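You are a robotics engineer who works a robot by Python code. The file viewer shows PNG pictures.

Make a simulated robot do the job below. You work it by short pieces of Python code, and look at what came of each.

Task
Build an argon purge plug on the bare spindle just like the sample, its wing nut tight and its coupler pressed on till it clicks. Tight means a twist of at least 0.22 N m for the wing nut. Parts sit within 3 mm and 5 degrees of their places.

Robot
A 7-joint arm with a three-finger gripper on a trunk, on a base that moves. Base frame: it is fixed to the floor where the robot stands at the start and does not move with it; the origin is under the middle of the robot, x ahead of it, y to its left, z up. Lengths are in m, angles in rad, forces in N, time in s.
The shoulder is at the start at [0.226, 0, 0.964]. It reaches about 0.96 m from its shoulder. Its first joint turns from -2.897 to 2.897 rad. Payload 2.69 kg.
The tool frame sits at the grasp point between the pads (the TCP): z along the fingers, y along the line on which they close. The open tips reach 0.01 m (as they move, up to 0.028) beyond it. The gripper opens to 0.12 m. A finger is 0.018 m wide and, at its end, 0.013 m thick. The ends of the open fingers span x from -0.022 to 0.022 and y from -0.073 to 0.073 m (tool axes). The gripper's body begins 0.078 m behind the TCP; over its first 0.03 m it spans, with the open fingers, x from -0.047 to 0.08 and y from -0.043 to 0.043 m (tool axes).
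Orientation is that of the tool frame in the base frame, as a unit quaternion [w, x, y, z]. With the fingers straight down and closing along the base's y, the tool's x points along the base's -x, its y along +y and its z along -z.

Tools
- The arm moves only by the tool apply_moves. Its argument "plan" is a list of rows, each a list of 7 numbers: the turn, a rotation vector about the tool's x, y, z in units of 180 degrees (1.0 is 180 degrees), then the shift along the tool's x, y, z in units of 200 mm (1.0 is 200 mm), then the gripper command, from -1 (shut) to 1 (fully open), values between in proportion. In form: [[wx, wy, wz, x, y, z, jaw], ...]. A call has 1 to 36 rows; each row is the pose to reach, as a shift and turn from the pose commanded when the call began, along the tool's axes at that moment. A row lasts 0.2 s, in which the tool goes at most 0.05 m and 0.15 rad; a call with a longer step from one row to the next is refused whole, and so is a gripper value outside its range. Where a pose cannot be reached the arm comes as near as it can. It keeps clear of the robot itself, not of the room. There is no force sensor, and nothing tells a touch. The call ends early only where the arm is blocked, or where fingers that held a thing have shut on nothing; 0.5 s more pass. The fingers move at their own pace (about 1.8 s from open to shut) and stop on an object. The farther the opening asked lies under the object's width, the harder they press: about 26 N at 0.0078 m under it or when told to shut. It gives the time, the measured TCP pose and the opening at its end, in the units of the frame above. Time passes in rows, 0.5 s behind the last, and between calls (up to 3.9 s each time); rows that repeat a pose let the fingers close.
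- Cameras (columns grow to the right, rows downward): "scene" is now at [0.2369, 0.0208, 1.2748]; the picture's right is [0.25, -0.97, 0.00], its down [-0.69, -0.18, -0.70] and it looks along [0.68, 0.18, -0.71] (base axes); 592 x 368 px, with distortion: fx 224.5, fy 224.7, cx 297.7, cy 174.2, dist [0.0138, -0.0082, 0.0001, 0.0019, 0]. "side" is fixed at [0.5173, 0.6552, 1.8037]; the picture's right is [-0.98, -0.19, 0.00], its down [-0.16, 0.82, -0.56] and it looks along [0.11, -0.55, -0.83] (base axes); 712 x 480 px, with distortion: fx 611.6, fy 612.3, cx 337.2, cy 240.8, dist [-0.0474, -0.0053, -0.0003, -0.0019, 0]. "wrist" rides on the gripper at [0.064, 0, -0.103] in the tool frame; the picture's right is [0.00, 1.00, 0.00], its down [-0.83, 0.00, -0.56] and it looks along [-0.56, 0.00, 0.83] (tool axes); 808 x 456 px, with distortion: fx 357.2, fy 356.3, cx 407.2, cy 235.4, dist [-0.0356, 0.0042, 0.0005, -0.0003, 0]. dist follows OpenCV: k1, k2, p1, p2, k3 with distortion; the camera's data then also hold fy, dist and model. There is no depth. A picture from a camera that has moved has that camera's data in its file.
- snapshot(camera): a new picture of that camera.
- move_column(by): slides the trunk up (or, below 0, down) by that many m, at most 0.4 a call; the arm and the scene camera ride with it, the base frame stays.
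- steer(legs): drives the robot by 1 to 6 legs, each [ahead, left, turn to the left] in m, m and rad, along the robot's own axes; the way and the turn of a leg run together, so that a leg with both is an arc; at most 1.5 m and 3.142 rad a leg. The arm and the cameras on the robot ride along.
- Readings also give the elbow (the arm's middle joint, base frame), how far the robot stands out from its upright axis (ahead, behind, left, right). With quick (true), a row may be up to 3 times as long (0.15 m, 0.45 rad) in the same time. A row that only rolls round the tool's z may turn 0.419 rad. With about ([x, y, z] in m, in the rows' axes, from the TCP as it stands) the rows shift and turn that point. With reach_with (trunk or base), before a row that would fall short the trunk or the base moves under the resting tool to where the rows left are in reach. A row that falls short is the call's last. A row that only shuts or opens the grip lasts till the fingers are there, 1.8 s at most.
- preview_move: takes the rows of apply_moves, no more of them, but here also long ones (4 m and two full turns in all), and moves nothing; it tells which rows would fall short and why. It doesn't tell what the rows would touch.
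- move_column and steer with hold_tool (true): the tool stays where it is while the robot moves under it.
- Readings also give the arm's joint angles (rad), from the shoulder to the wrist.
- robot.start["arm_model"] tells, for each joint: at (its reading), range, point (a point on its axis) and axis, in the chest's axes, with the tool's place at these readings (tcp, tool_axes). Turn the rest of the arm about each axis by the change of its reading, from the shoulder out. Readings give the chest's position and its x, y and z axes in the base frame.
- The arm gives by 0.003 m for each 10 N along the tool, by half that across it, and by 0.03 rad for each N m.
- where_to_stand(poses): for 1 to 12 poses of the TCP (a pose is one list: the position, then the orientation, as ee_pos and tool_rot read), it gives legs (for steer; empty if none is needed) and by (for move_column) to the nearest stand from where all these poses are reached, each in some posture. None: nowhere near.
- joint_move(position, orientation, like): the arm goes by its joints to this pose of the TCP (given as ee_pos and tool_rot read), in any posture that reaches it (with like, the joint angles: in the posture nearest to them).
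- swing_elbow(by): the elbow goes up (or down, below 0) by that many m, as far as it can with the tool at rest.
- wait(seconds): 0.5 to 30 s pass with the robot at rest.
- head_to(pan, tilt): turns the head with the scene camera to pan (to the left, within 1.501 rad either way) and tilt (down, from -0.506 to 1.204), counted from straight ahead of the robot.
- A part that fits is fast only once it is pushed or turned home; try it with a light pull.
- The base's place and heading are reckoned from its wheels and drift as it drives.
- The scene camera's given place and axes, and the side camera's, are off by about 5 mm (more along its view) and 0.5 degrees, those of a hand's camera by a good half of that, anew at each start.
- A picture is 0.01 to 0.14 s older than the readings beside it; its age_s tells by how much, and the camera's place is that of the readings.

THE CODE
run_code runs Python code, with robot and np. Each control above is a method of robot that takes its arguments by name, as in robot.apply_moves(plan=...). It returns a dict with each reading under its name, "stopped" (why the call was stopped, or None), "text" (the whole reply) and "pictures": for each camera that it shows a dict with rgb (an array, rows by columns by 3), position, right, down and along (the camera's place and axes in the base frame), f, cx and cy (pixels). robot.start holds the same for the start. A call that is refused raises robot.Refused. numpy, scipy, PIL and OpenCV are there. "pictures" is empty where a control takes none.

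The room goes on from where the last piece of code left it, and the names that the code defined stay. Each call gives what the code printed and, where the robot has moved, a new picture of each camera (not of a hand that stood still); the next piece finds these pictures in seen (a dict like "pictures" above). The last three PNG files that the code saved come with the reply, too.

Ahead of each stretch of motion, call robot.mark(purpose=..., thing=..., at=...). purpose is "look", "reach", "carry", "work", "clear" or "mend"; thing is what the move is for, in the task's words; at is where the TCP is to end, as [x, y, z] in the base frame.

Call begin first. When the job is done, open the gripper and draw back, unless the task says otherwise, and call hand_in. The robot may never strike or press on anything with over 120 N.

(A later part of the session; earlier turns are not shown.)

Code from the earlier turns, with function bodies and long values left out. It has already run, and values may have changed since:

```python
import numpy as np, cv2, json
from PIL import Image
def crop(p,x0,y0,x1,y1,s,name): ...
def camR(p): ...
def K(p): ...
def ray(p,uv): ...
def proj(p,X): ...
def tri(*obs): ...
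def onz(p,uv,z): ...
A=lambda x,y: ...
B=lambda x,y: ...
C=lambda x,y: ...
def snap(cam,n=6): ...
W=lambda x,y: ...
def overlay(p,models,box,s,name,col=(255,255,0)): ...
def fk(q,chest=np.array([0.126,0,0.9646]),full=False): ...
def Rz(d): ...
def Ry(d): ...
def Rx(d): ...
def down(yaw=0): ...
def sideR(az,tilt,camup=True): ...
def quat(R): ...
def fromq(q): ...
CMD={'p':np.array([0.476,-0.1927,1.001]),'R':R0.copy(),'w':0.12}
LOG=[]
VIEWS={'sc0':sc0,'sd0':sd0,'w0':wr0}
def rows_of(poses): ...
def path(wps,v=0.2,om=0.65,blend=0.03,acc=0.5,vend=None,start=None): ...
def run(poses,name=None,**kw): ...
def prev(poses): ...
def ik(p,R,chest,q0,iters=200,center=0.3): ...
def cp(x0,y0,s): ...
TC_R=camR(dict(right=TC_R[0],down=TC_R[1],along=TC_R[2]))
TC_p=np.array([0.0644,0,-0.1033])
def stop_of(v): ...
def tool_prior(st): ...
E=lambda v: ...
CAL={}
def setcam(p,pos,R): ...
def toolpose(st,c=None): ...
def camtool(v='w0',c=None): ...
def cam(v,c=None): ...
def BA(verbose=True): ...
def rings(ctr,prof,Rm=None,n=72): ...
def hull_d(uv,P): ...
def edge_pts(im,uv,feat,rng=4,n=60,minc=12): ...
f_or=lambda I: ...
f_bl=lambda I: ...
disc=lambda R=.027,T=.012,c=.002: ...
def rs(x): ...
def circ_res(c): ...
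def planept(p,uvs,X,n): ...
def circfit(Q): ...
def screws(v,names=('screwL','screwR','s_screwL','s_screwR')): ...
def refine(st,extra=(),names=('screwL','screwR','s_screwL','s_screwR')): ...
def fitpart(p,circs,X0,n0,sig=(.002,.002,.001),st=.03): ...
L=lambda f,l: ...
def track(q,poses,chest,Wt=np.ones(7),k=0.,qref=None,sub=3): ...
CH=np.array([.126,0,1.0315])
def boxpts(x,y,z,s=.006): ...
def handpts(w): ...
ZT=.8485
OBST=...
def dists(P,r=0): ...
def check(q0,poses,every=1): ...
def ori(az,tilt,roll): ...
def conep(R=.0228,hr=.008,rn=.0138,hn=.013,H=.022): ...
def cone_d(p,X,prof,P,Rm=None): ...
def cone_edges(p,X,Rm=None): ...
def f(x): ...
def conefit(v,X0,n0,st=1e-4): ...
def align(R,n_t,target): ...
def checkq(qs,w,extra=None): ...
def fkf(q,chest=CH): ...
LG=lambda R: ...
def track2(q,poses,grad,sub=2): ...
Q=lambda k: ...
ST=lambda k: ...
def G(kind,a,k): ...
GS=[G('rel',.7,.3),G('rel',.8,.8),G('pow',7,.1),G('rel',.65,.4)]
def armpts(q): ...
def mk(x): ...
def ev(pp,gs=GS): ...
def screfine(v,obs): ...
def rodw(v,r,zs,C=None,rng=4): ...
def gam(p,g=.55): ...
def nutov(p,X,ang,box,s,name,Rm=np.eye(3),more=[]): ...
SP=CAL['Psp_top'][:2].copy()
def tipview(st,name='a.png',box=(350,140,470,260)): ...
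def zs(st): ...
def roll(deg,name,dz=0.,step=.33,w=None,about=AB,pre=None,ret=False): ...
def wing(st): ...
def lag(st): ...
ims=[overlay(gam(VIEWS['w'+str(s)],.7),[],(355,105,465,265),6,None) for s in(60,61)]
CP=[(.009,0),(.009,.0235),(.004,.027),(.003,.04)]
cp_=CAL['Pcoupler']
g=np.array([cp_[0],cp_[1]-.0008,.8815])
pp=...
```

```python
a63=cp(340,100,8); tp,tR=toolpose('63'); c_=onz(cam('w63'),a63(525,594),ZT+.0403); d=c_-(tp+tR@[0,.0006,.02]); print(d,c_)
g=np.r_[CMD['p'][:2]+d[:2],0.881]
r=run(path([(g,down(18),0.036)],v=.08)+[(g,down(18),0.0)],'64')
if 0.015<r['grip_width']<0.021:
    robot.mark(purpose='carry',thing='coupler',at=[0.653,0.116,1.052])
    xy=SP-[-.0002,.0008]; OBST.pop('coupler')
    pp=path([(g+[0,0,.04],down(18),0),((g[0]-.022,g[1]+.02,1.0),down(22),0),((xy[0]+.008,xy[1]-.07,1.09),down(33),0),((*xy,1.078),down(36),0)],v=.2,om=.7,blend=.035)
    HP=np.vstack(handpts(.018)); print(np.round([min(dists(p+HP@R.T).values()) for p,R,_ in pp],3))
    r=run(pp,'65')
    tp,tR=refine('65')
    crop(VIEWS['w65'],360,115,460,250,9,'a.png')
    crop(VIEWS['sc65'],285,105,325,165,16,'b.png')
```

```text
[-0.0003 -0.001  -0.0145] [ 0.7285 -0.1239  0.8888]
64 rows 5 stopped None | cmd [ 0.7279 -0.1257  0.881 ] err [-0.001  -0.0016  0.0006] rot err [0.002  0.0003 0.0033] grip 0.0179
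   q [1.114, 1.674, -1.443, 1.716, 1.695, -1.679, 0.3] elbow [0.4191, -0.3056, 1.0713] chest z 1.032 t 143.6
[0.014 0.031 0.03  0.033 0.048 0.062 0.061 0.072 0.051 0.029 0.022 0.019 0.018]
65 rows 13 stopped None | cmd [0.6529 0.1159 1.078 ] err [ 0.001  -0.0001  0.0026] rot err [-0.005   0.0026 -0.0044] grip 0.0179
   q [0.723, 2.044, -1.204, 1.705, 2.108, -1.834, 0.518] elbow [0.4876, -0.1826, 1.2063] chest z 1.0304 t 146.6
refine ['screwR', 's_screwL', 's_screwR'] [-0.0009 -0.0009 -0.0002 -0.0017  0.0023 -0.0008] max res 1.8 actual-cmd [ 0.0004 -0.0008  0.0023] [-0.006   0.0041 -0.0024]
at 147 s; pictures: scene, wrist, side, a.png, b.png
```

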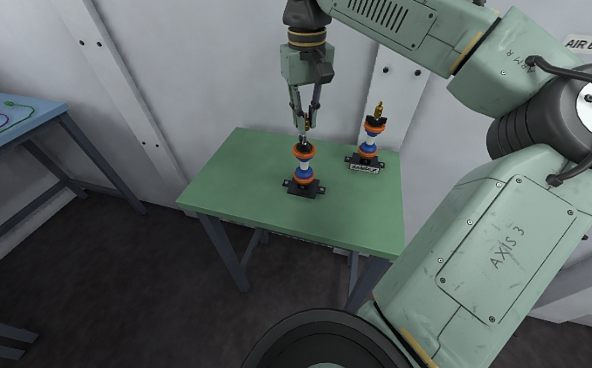

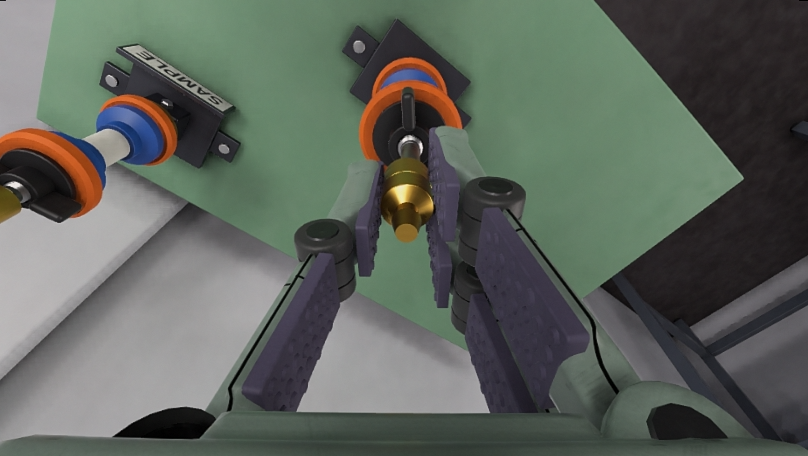

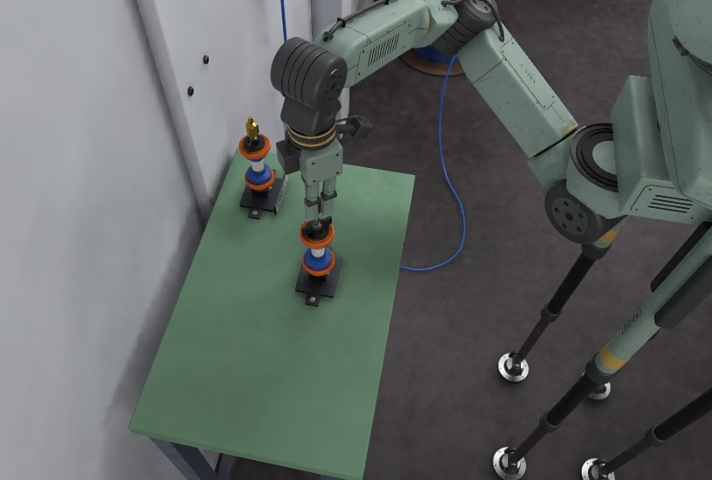

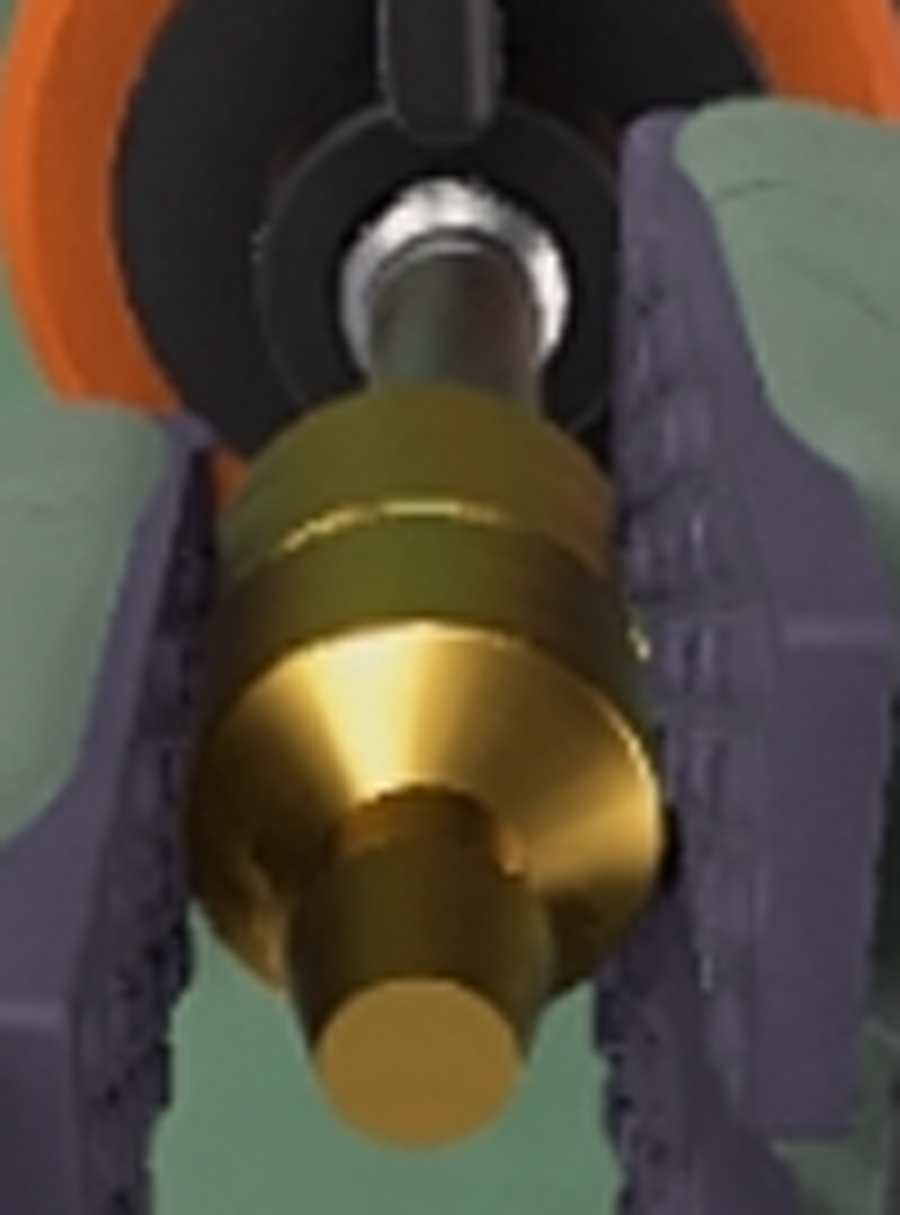

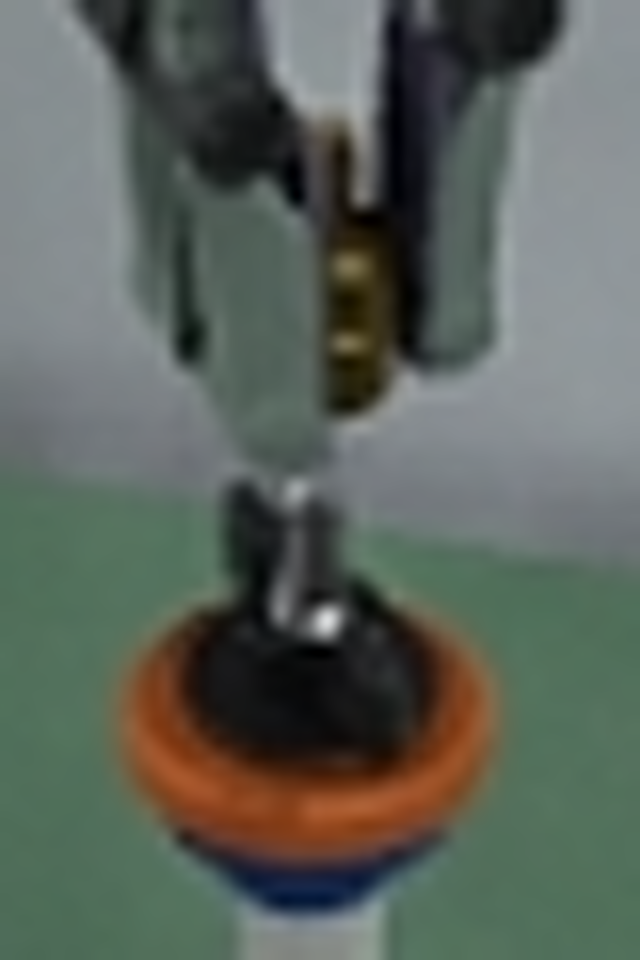

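```python
a65=cp(360,115,9); b62=cp(320,60,5)
refine('62',[('w62','sp_top',b62(442,825),.3)])
u_=Rz(19.5)@[1,0,0]; sp3=np.r_[SP,1.]
zr=planept(cam('w62'),[b62(442,665)],sp3,u_)[0]; ze=planept(cam('w62'),[b62(442,626)],sp3-u_*.005,u_)[0]; print(zr,ze)
u_=Rz(36)@[1,0,0]; CAL['Pring']=np.r_[SP,zr[2]]; CAL['Pedge']=np.r_[SP,ze[2]]-u_*.005
tp,tR=refine('65',[('w65','ring',a65(456,297),.6),('w65','edge',a65(455,228),.4)])
z0=toolpose('64')[0][2]-ZT-.0403; print(z0)
Xk,nk=fitpart(camtool('w65'),[(.0037,0,L(a65,[(417,978),(417,1148),(316,1063),(519,1063)])),(.0095,-.0165,L(a65,[(425,622),(185,825),(664,825),(290,657),(560,657),(280,992),(570,992)])),(.0095,-.0398,L(a65,[(430,384),(300,425),(560,428)]))],[0,0.0006,z0],[0,0,-1],sig=(.001,.001,.001),st=.008)
kb=tp+tR@(Xk-.04*nk); print('bottom world',kb,'axis',tR@nk,'offset',SP-kb[:2])
```

```text
refine ['screwR', 's_screwL', 'sp_top'] [-0.0004  0.0006 -0.0002  0.0002  0.0003  0.0003] max res 1.2 actual-cmd [ 0.0008 -0.0001  0.0011] [-0.0007  0.0032 -0.0012]
[0.6527 0.1167 1.0089] [0.648  0.115  1.0127]
refine ['screwL', 'screwR', 's_screwL', 's_screwR', 'ring', 'edge'] [-0.0011 -0.0011 -0.0007 -0.0024  0.0022  0.0005] max res 6.8 actual-cmd [ 0.0002 -0.001   0.0018] [-0.0068  0.004  -0.0012]
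-0.007400740296560349
part [-0.001   0.0003 -0.007 ] [ 0.0033 -0.0062 -1.    ] dr [-0.0001 -0.0002  0.    ] max res 1.0
bottom world [0.6536 0.1158 1.0468] axis [ 0.005  -0.0002  1.    ] offset [-0.0009  0.0009]
at 147 s; pictures: none, as the robot has not moved
```

```python
NM=('screwR','s_screwL','s_screwR')
tp,tR=refine('65',[('w65','ring',a65(456,297),.6),('w65','edge',a65(455,228),.4)],NM)
kb=tp+tR@(Xk-.04*nk); dxy=SP-kb[:2]; print(dxy); assert np.linalg.norm(dxy)<.0025
xy=CMD['p'][:2]+dxy
r=run(path([((*xy,1.070),down(36),0),((*xy,1.056),down(36),0)],v=.03),'66')
def kview(st,name):
    tp,tR=refine(st,names=NM); w=VIEWS['w'+st]; rd=w['read']; z=[rd['ee_pos'][2],(w['position']-camR(w).T@TC_R@TC_p)[2],fk(rd['joint angles'],CH)[0][2]]
    print('z-cmd',np.array(z)-w['cmd'][0][2],'coupler top if unslipped',tp+tR@Xk)
    return overlay(cam('w'+st),[(tp+tR@Xk,[(.0037,0),(.0095,-.0165),(.0095,-.0398)])],(360,115,460,250),8,name)
kview('66','a.png');
```

```text
refine ['screwR', 's_screwL', 's_screwR', 'ring', 'edge'] [-0.0011 -0.0012 -0.0004 -0.001   0.0014 -0.0005] max res 2.5 actual-cmd [ 0.0001 -0.0011  0.0021] [-0.0054  0.0032 -0.0021]
[-0.0008  0.001 ]
66 rows 5 stopped None | cmd [0.6521 0.1169 1.056 ] err [-0.0007 -0.001   0.0017] rot err [-0.0044  0.0007 -0.0044] grip 0.0179
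   q [0.737, 2.019, -1.23, 1.759, 2.087, -1.791, 0.536] elbow [0.4846, -0.1911, 1.1989] chest z 1.0323 t 147.8
refine ['screwR', 's_screwL', 's_screwR'] [ 0.      0.0001  0.0005 -0.0006 -0.0008 -0.0007] max res 0.9 actual-cmd [-0.0002 -0.0008  0.002 ] [-0.0044  0.0011 -0.0027]
z-cmd [0.0017 0.0011 0.001 ] coupler top if unslipped [0.6525 0.117  1.065 ]
at 148 s; pictures: scene, wrist, side, a.png
```

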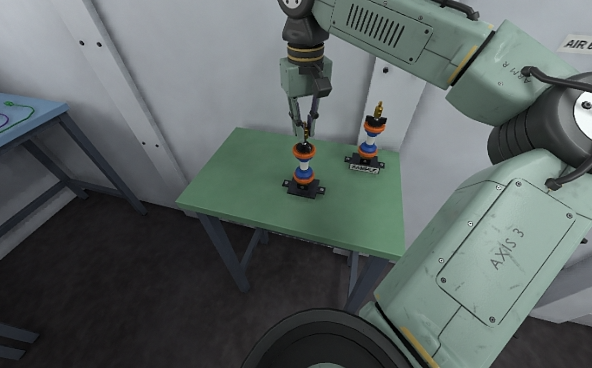

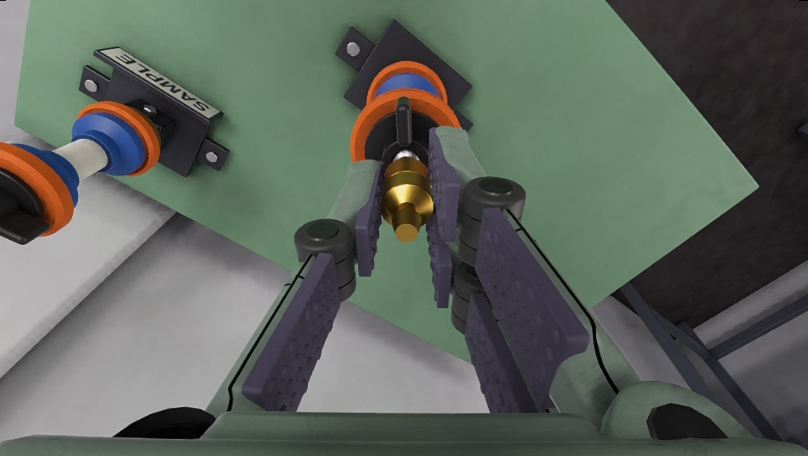

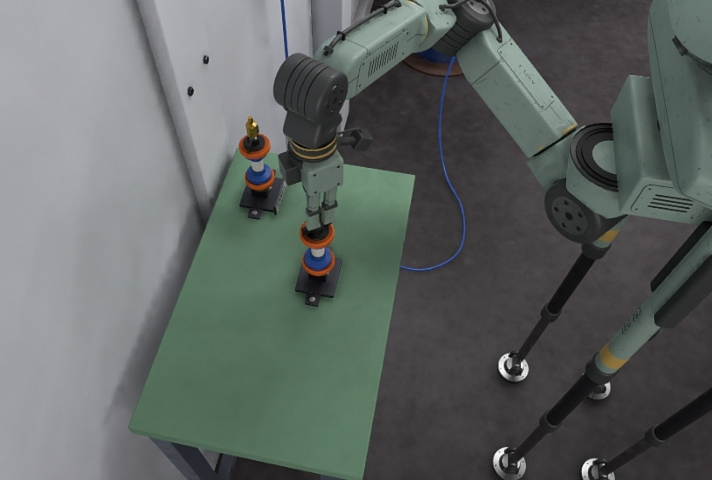

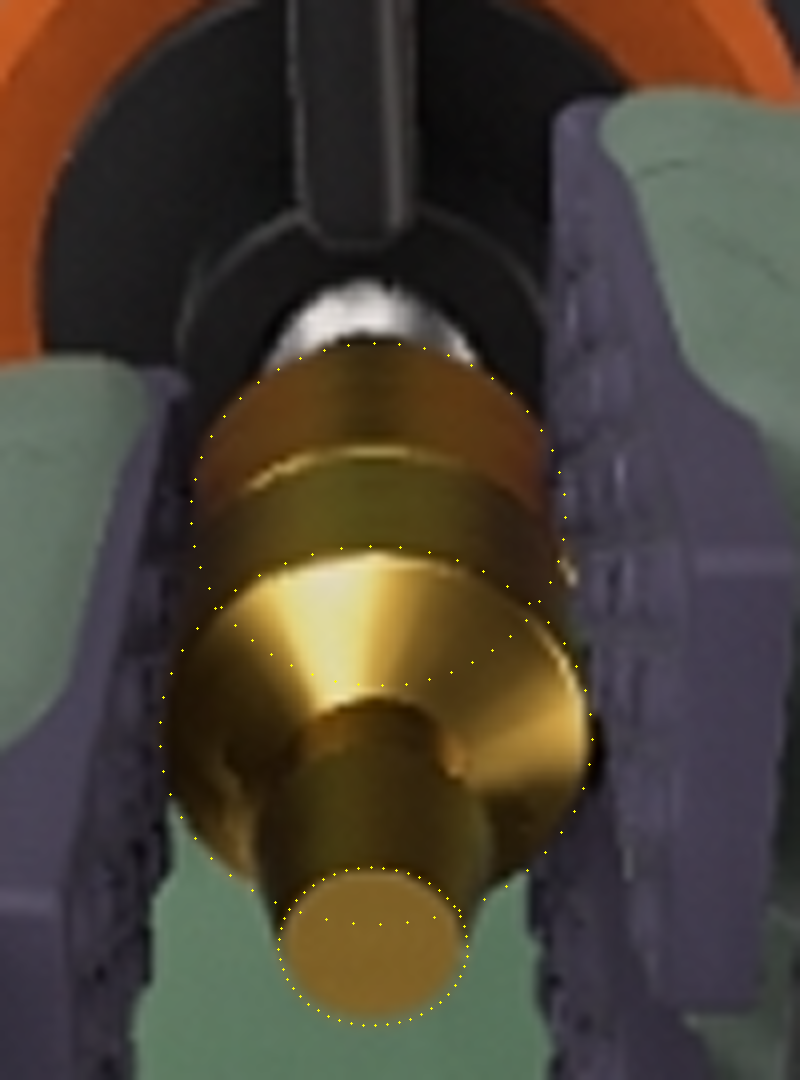

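```python
robot.mark(purpose='work',thing='coupler',at=[*xy.tolist(),1.051])
r=run(path([((*xy,1.042),down(36),0)],v=.018),'67')
kview('67','a.png');
```

```text
67 rows 5 stopped None | cmd [0.6521 0.1169 1.042 ] err [-0.0001 -0.0012  0.0079] rot err [ 0.0006 -0.0019  0.0019] grip 0.0179
   q [0.737, 2.005, -1.236, 1.775, 2.072, -1.78, 0.534] elbow [0.4887, -0.1946, 1.1915] chest z 1.0331 t 149.0
refine ['screwR'] [-0.0001 -0.0003  0.     -0.0007  0.0002 -0.0001] max res 0.6 actual-cmd [-0.0001 -0.0007  0.0085] [-0.0011 -0.0029  0.0039]
z-cmd [0.0079 0.0091 0.0071] coupler top if unslipped [0.6526 0.117  1.0575]
at 149 s; pictures: scene, wrist, side, a.png
```

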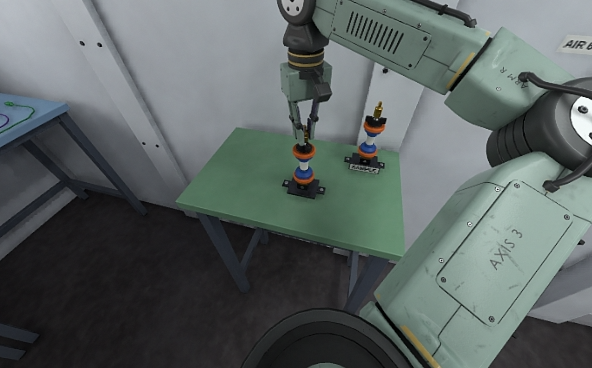

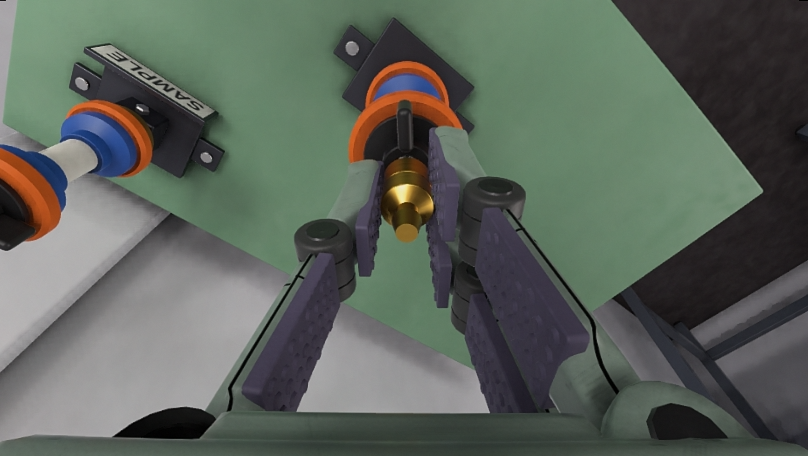

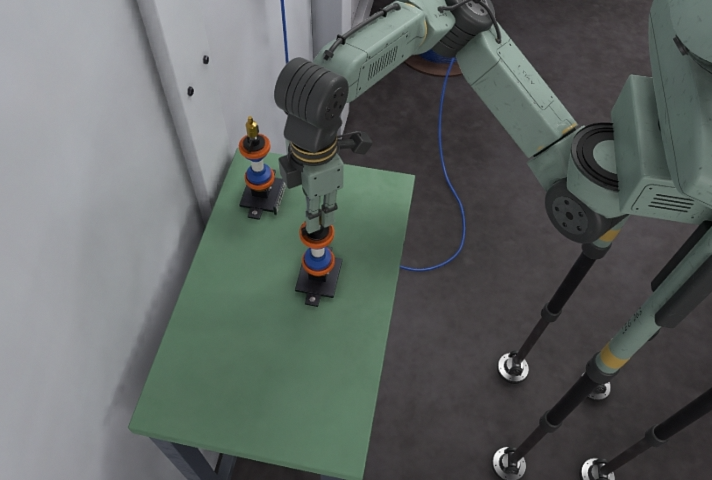

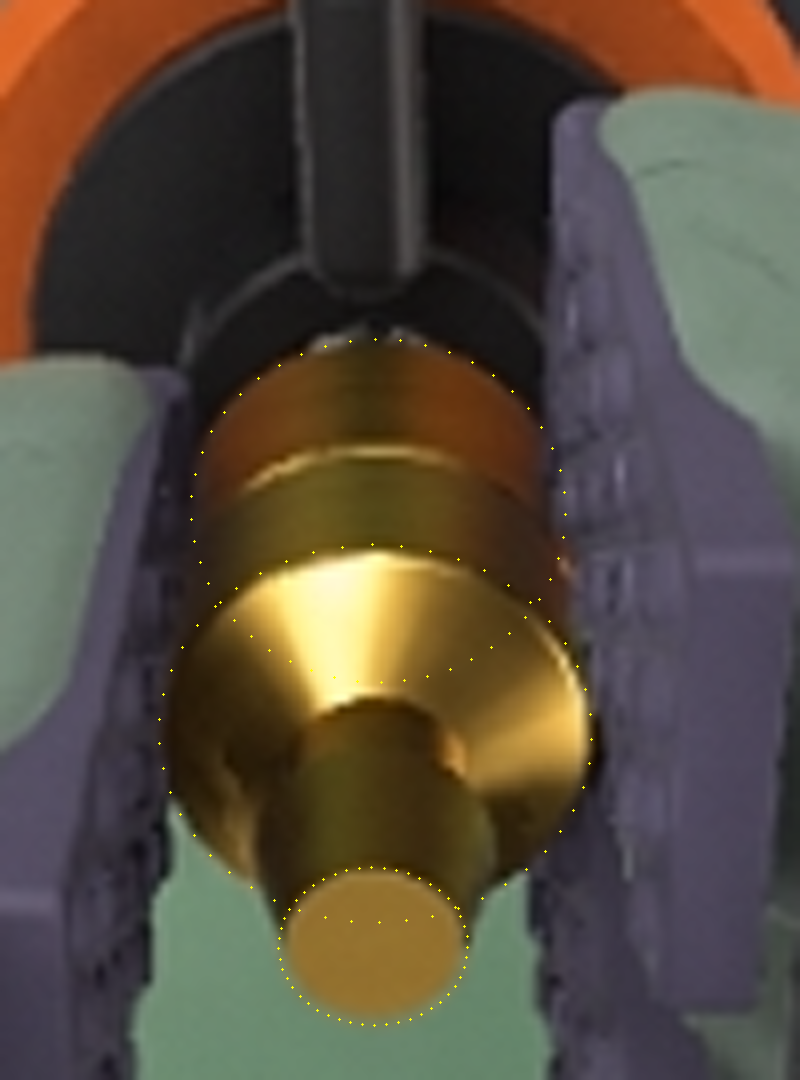

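```python
r=run(path([((*xy,1.0518),down(36),0)],v=.025),'68')
kview('68',None)
ims=[overlay(gam(VIEWS['w'+s_],.7),[],(380,125,435,185),10,None) for s_ in('66','67','68')]
Image.fromarray(np.hstack(ims)).save('a.png')
```

```text
68 rows 3 stopped None | cmd [0.6521 0.1169 1.0518] err [-0.     -0.0012 -0.0019] rot err [-0.0006  0.0019  0.0019] grip 0.0179
   q [0.737, 2.005, -1.232, 1.772, 2.075, -1.785, 0.534] elbow [0.4879, -0.1916, 1.1941] chest z 1.0317 t 149.9
refine ['s_screwL', 's_screwR'] [-0.     -0.0001  0.0001 -0.0004  0.     -0.0002] max res 0.2 actual-cmd [ 0.0004 -0.0008 -0.0016] [-0.0014  0.0007  0.0045]
z-cmd [-0.0019 -0.0013 -0.0009] coupler top if unslipped [0.6532 0.117  1.0572]
at 150 s; pictures: scene, wrist, side, a.png
```

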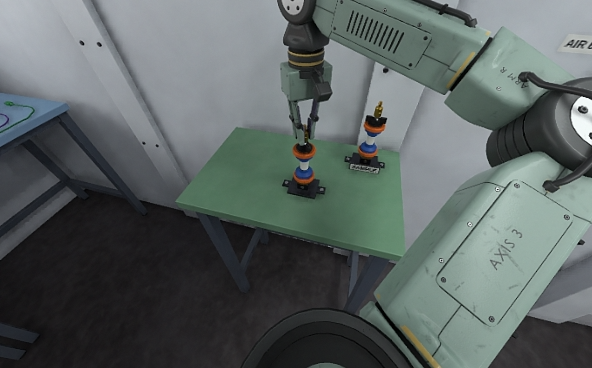

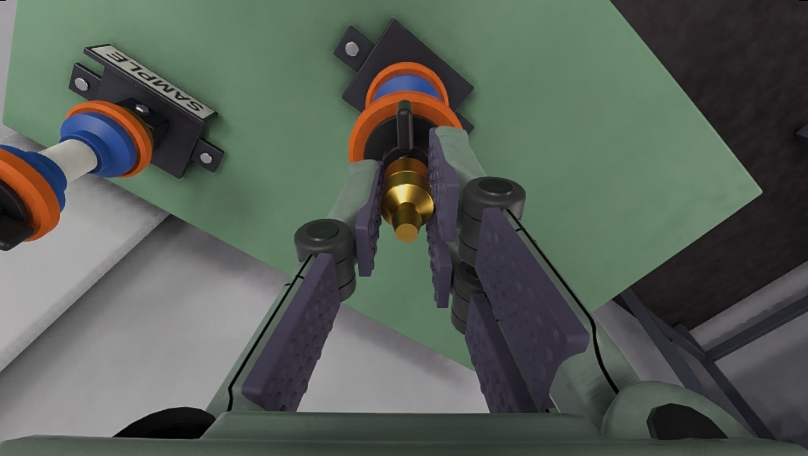

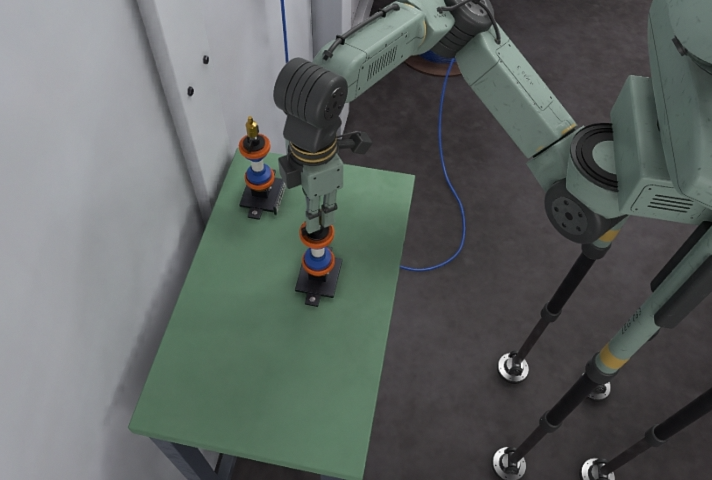

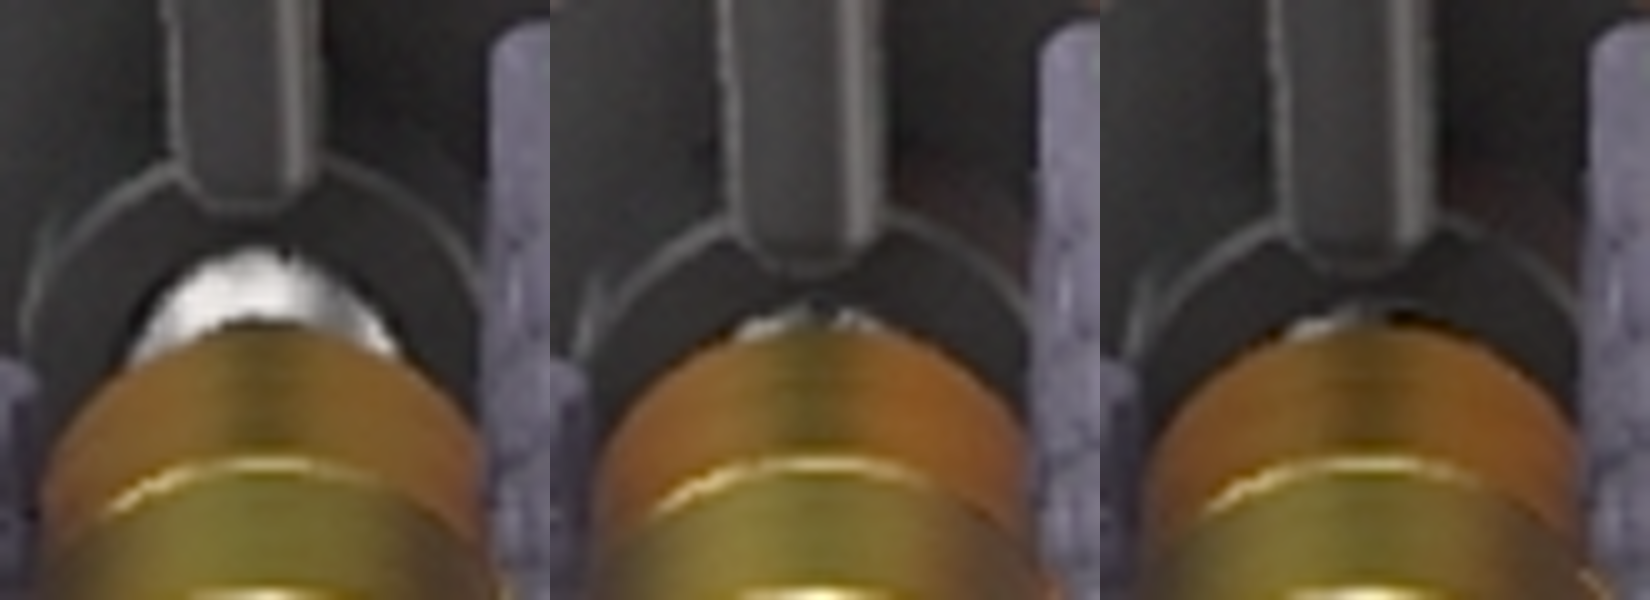

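```python
end=np.array([.575,.06,1.095])
robot.mark(purpose='clear',thing='coupler',at=end.tolist())
st=(CMD['p'].copy(),down(36),.07)
pp=[st]+path([(CMD['p']-Rz(36)@[.02,0,0]+[0,0,.03],down(36),.09),(end,down(36),.12)],v=.15,start=st)
pv=prev(pp); assert 'every row' in pv['text']
r=run(pp,'69')
tp,tR=refine('69',names=NM)
SS=(CAL['Ps_screwL']+CAL['Ps_screwR'])[:2]/2
stack=[(.028,.9036),(.023,.914),(.014,.928),(.014,.958),(.028,.9896),(.0195,.997),(.0095,1.018),(.0095,1.0415),(.0037,1.058)]
overlay(cam('w69'),[((*SP,0),stack),((*SS,0),stack)],(60,60,520,420),3,'a.png')
crop(VIEWS['sc69'],270,90,410,205,8,'b.png'); crop(VIEWS['sd69'],225,105,365,315,5,'c.png')
```

```text
every row is in reach
69 rows 7 stopped None | cmd [0.575 0.06  1.095] err [-0.0007  0.0004  0.001 ] rot err [-0.0019 -0.0006  0.    ] grip 0.12
   q [0.976, 2.021, -1.004, 1.946, 2.224, -1.868, 0.576] elbow [0.4272, -0.2443, 1.2061] chest z 1.0322 t 152.6
refine ['screwR', 's_screwL', 's_screwR'] [ 0.0002  0.0005  0.0001  0.0014 -0.0007  0.0006] max res 0.9 actual-cmd [-0.0002  0.0006  0.0008] [-0.0004 -0.0023  0.0033]
at 153 s; pictures: scene, wrist, side, a.png, b.png, c.png
```

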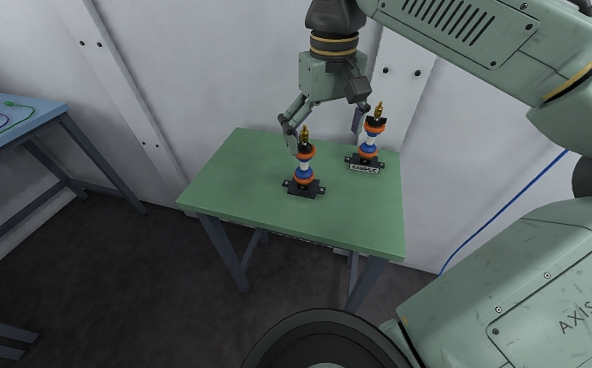

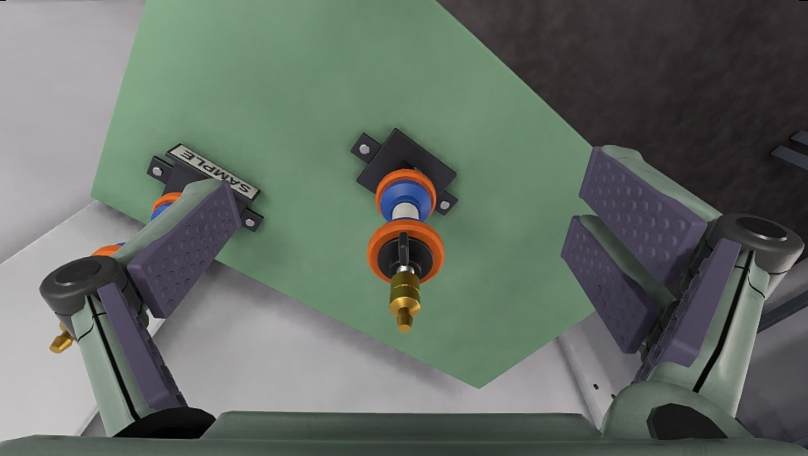

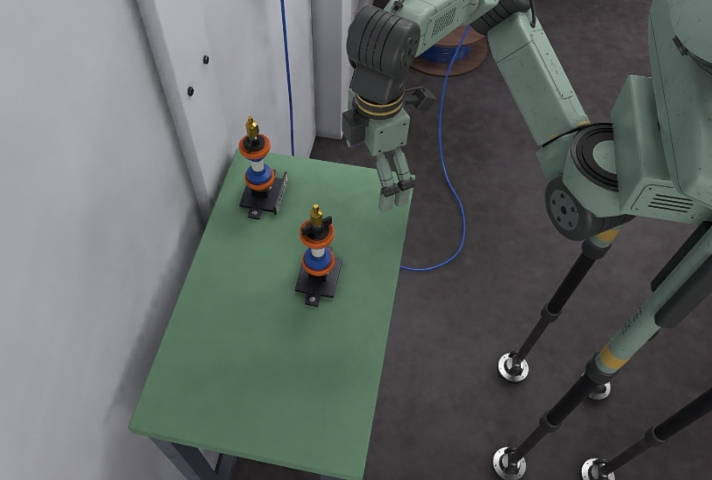

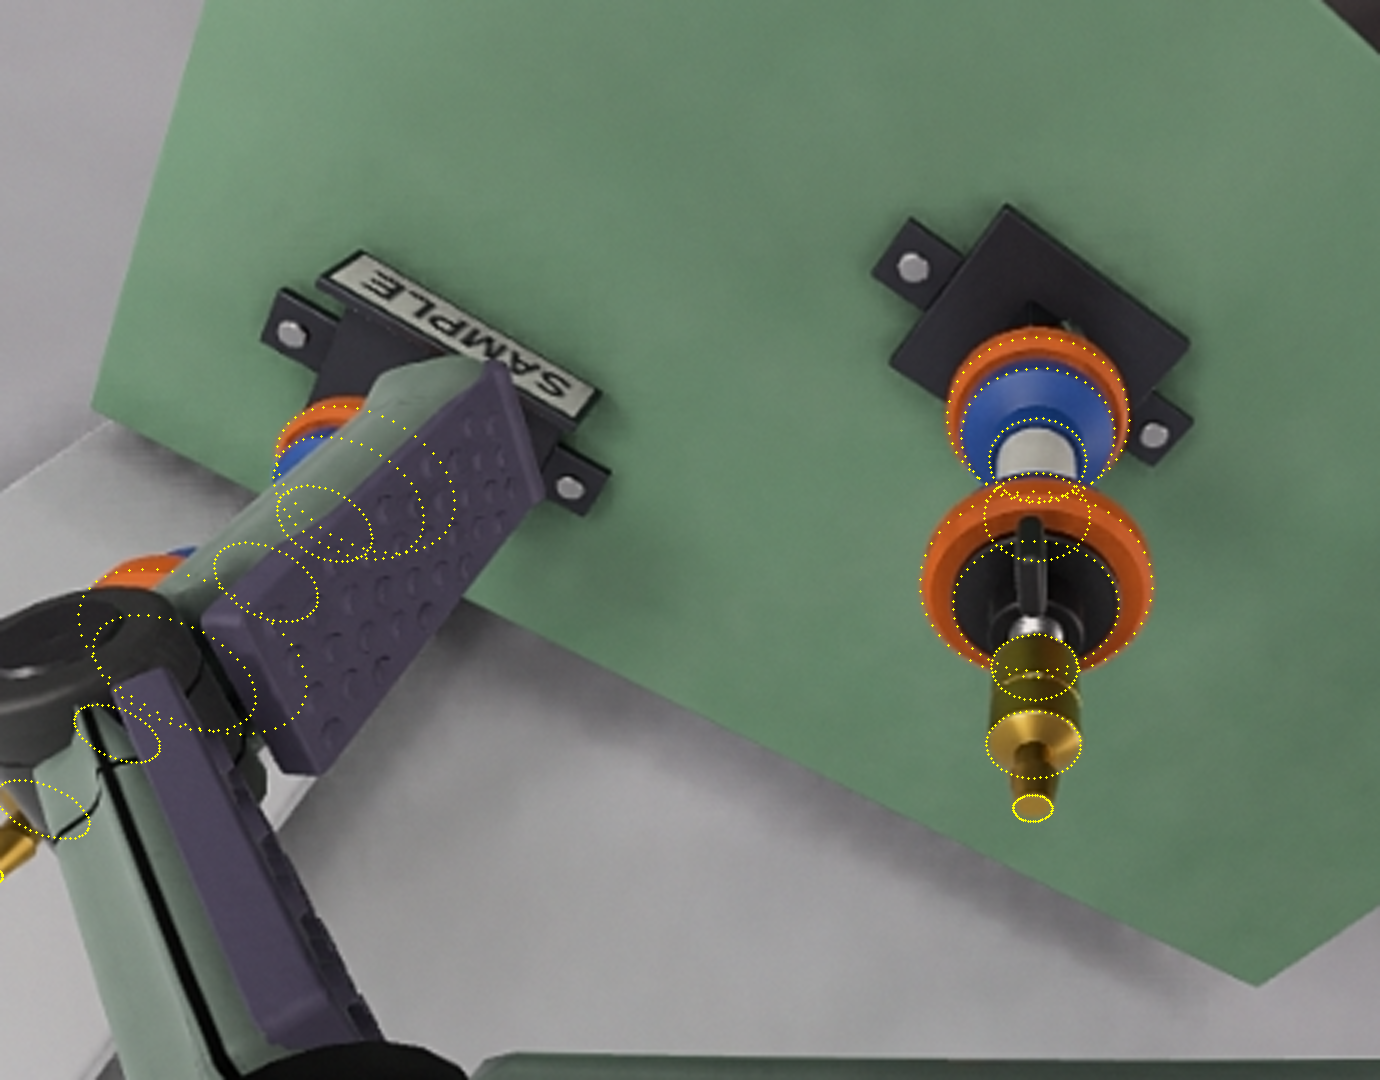

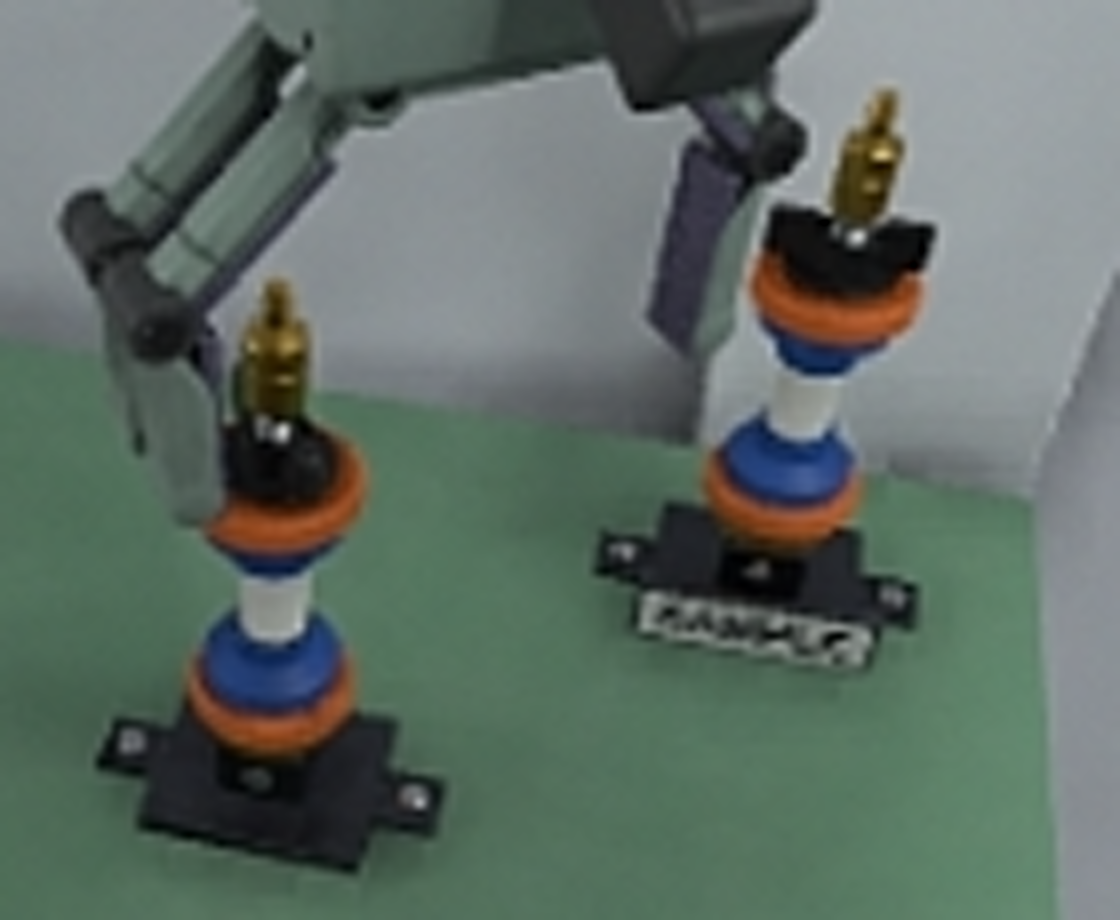

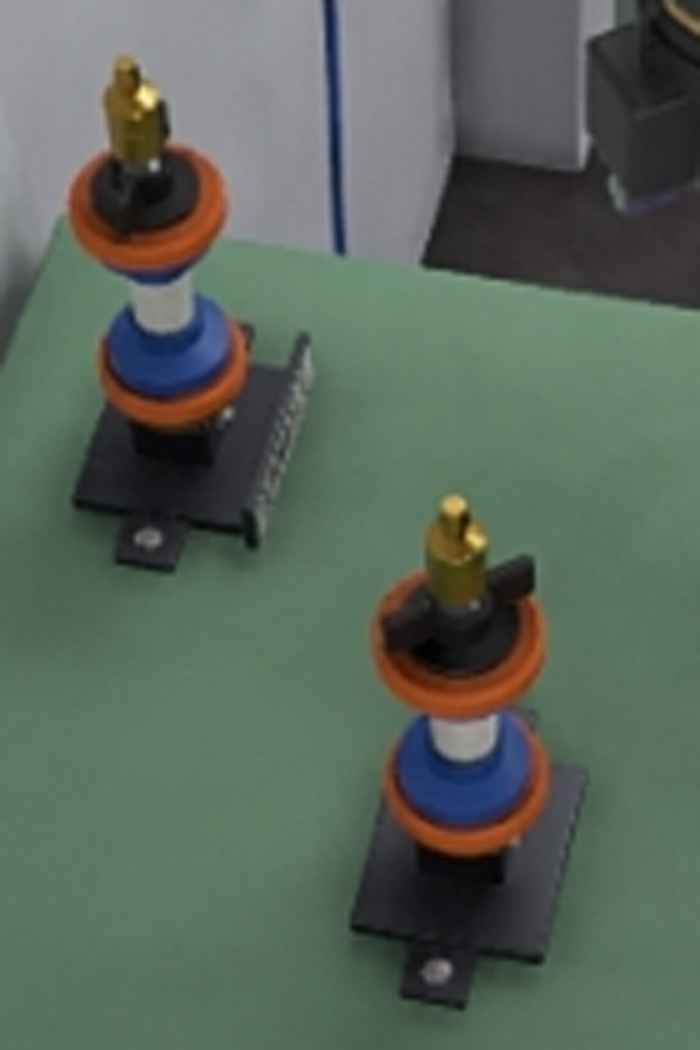

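Request:
hand_in()

```text
Handed in.
```

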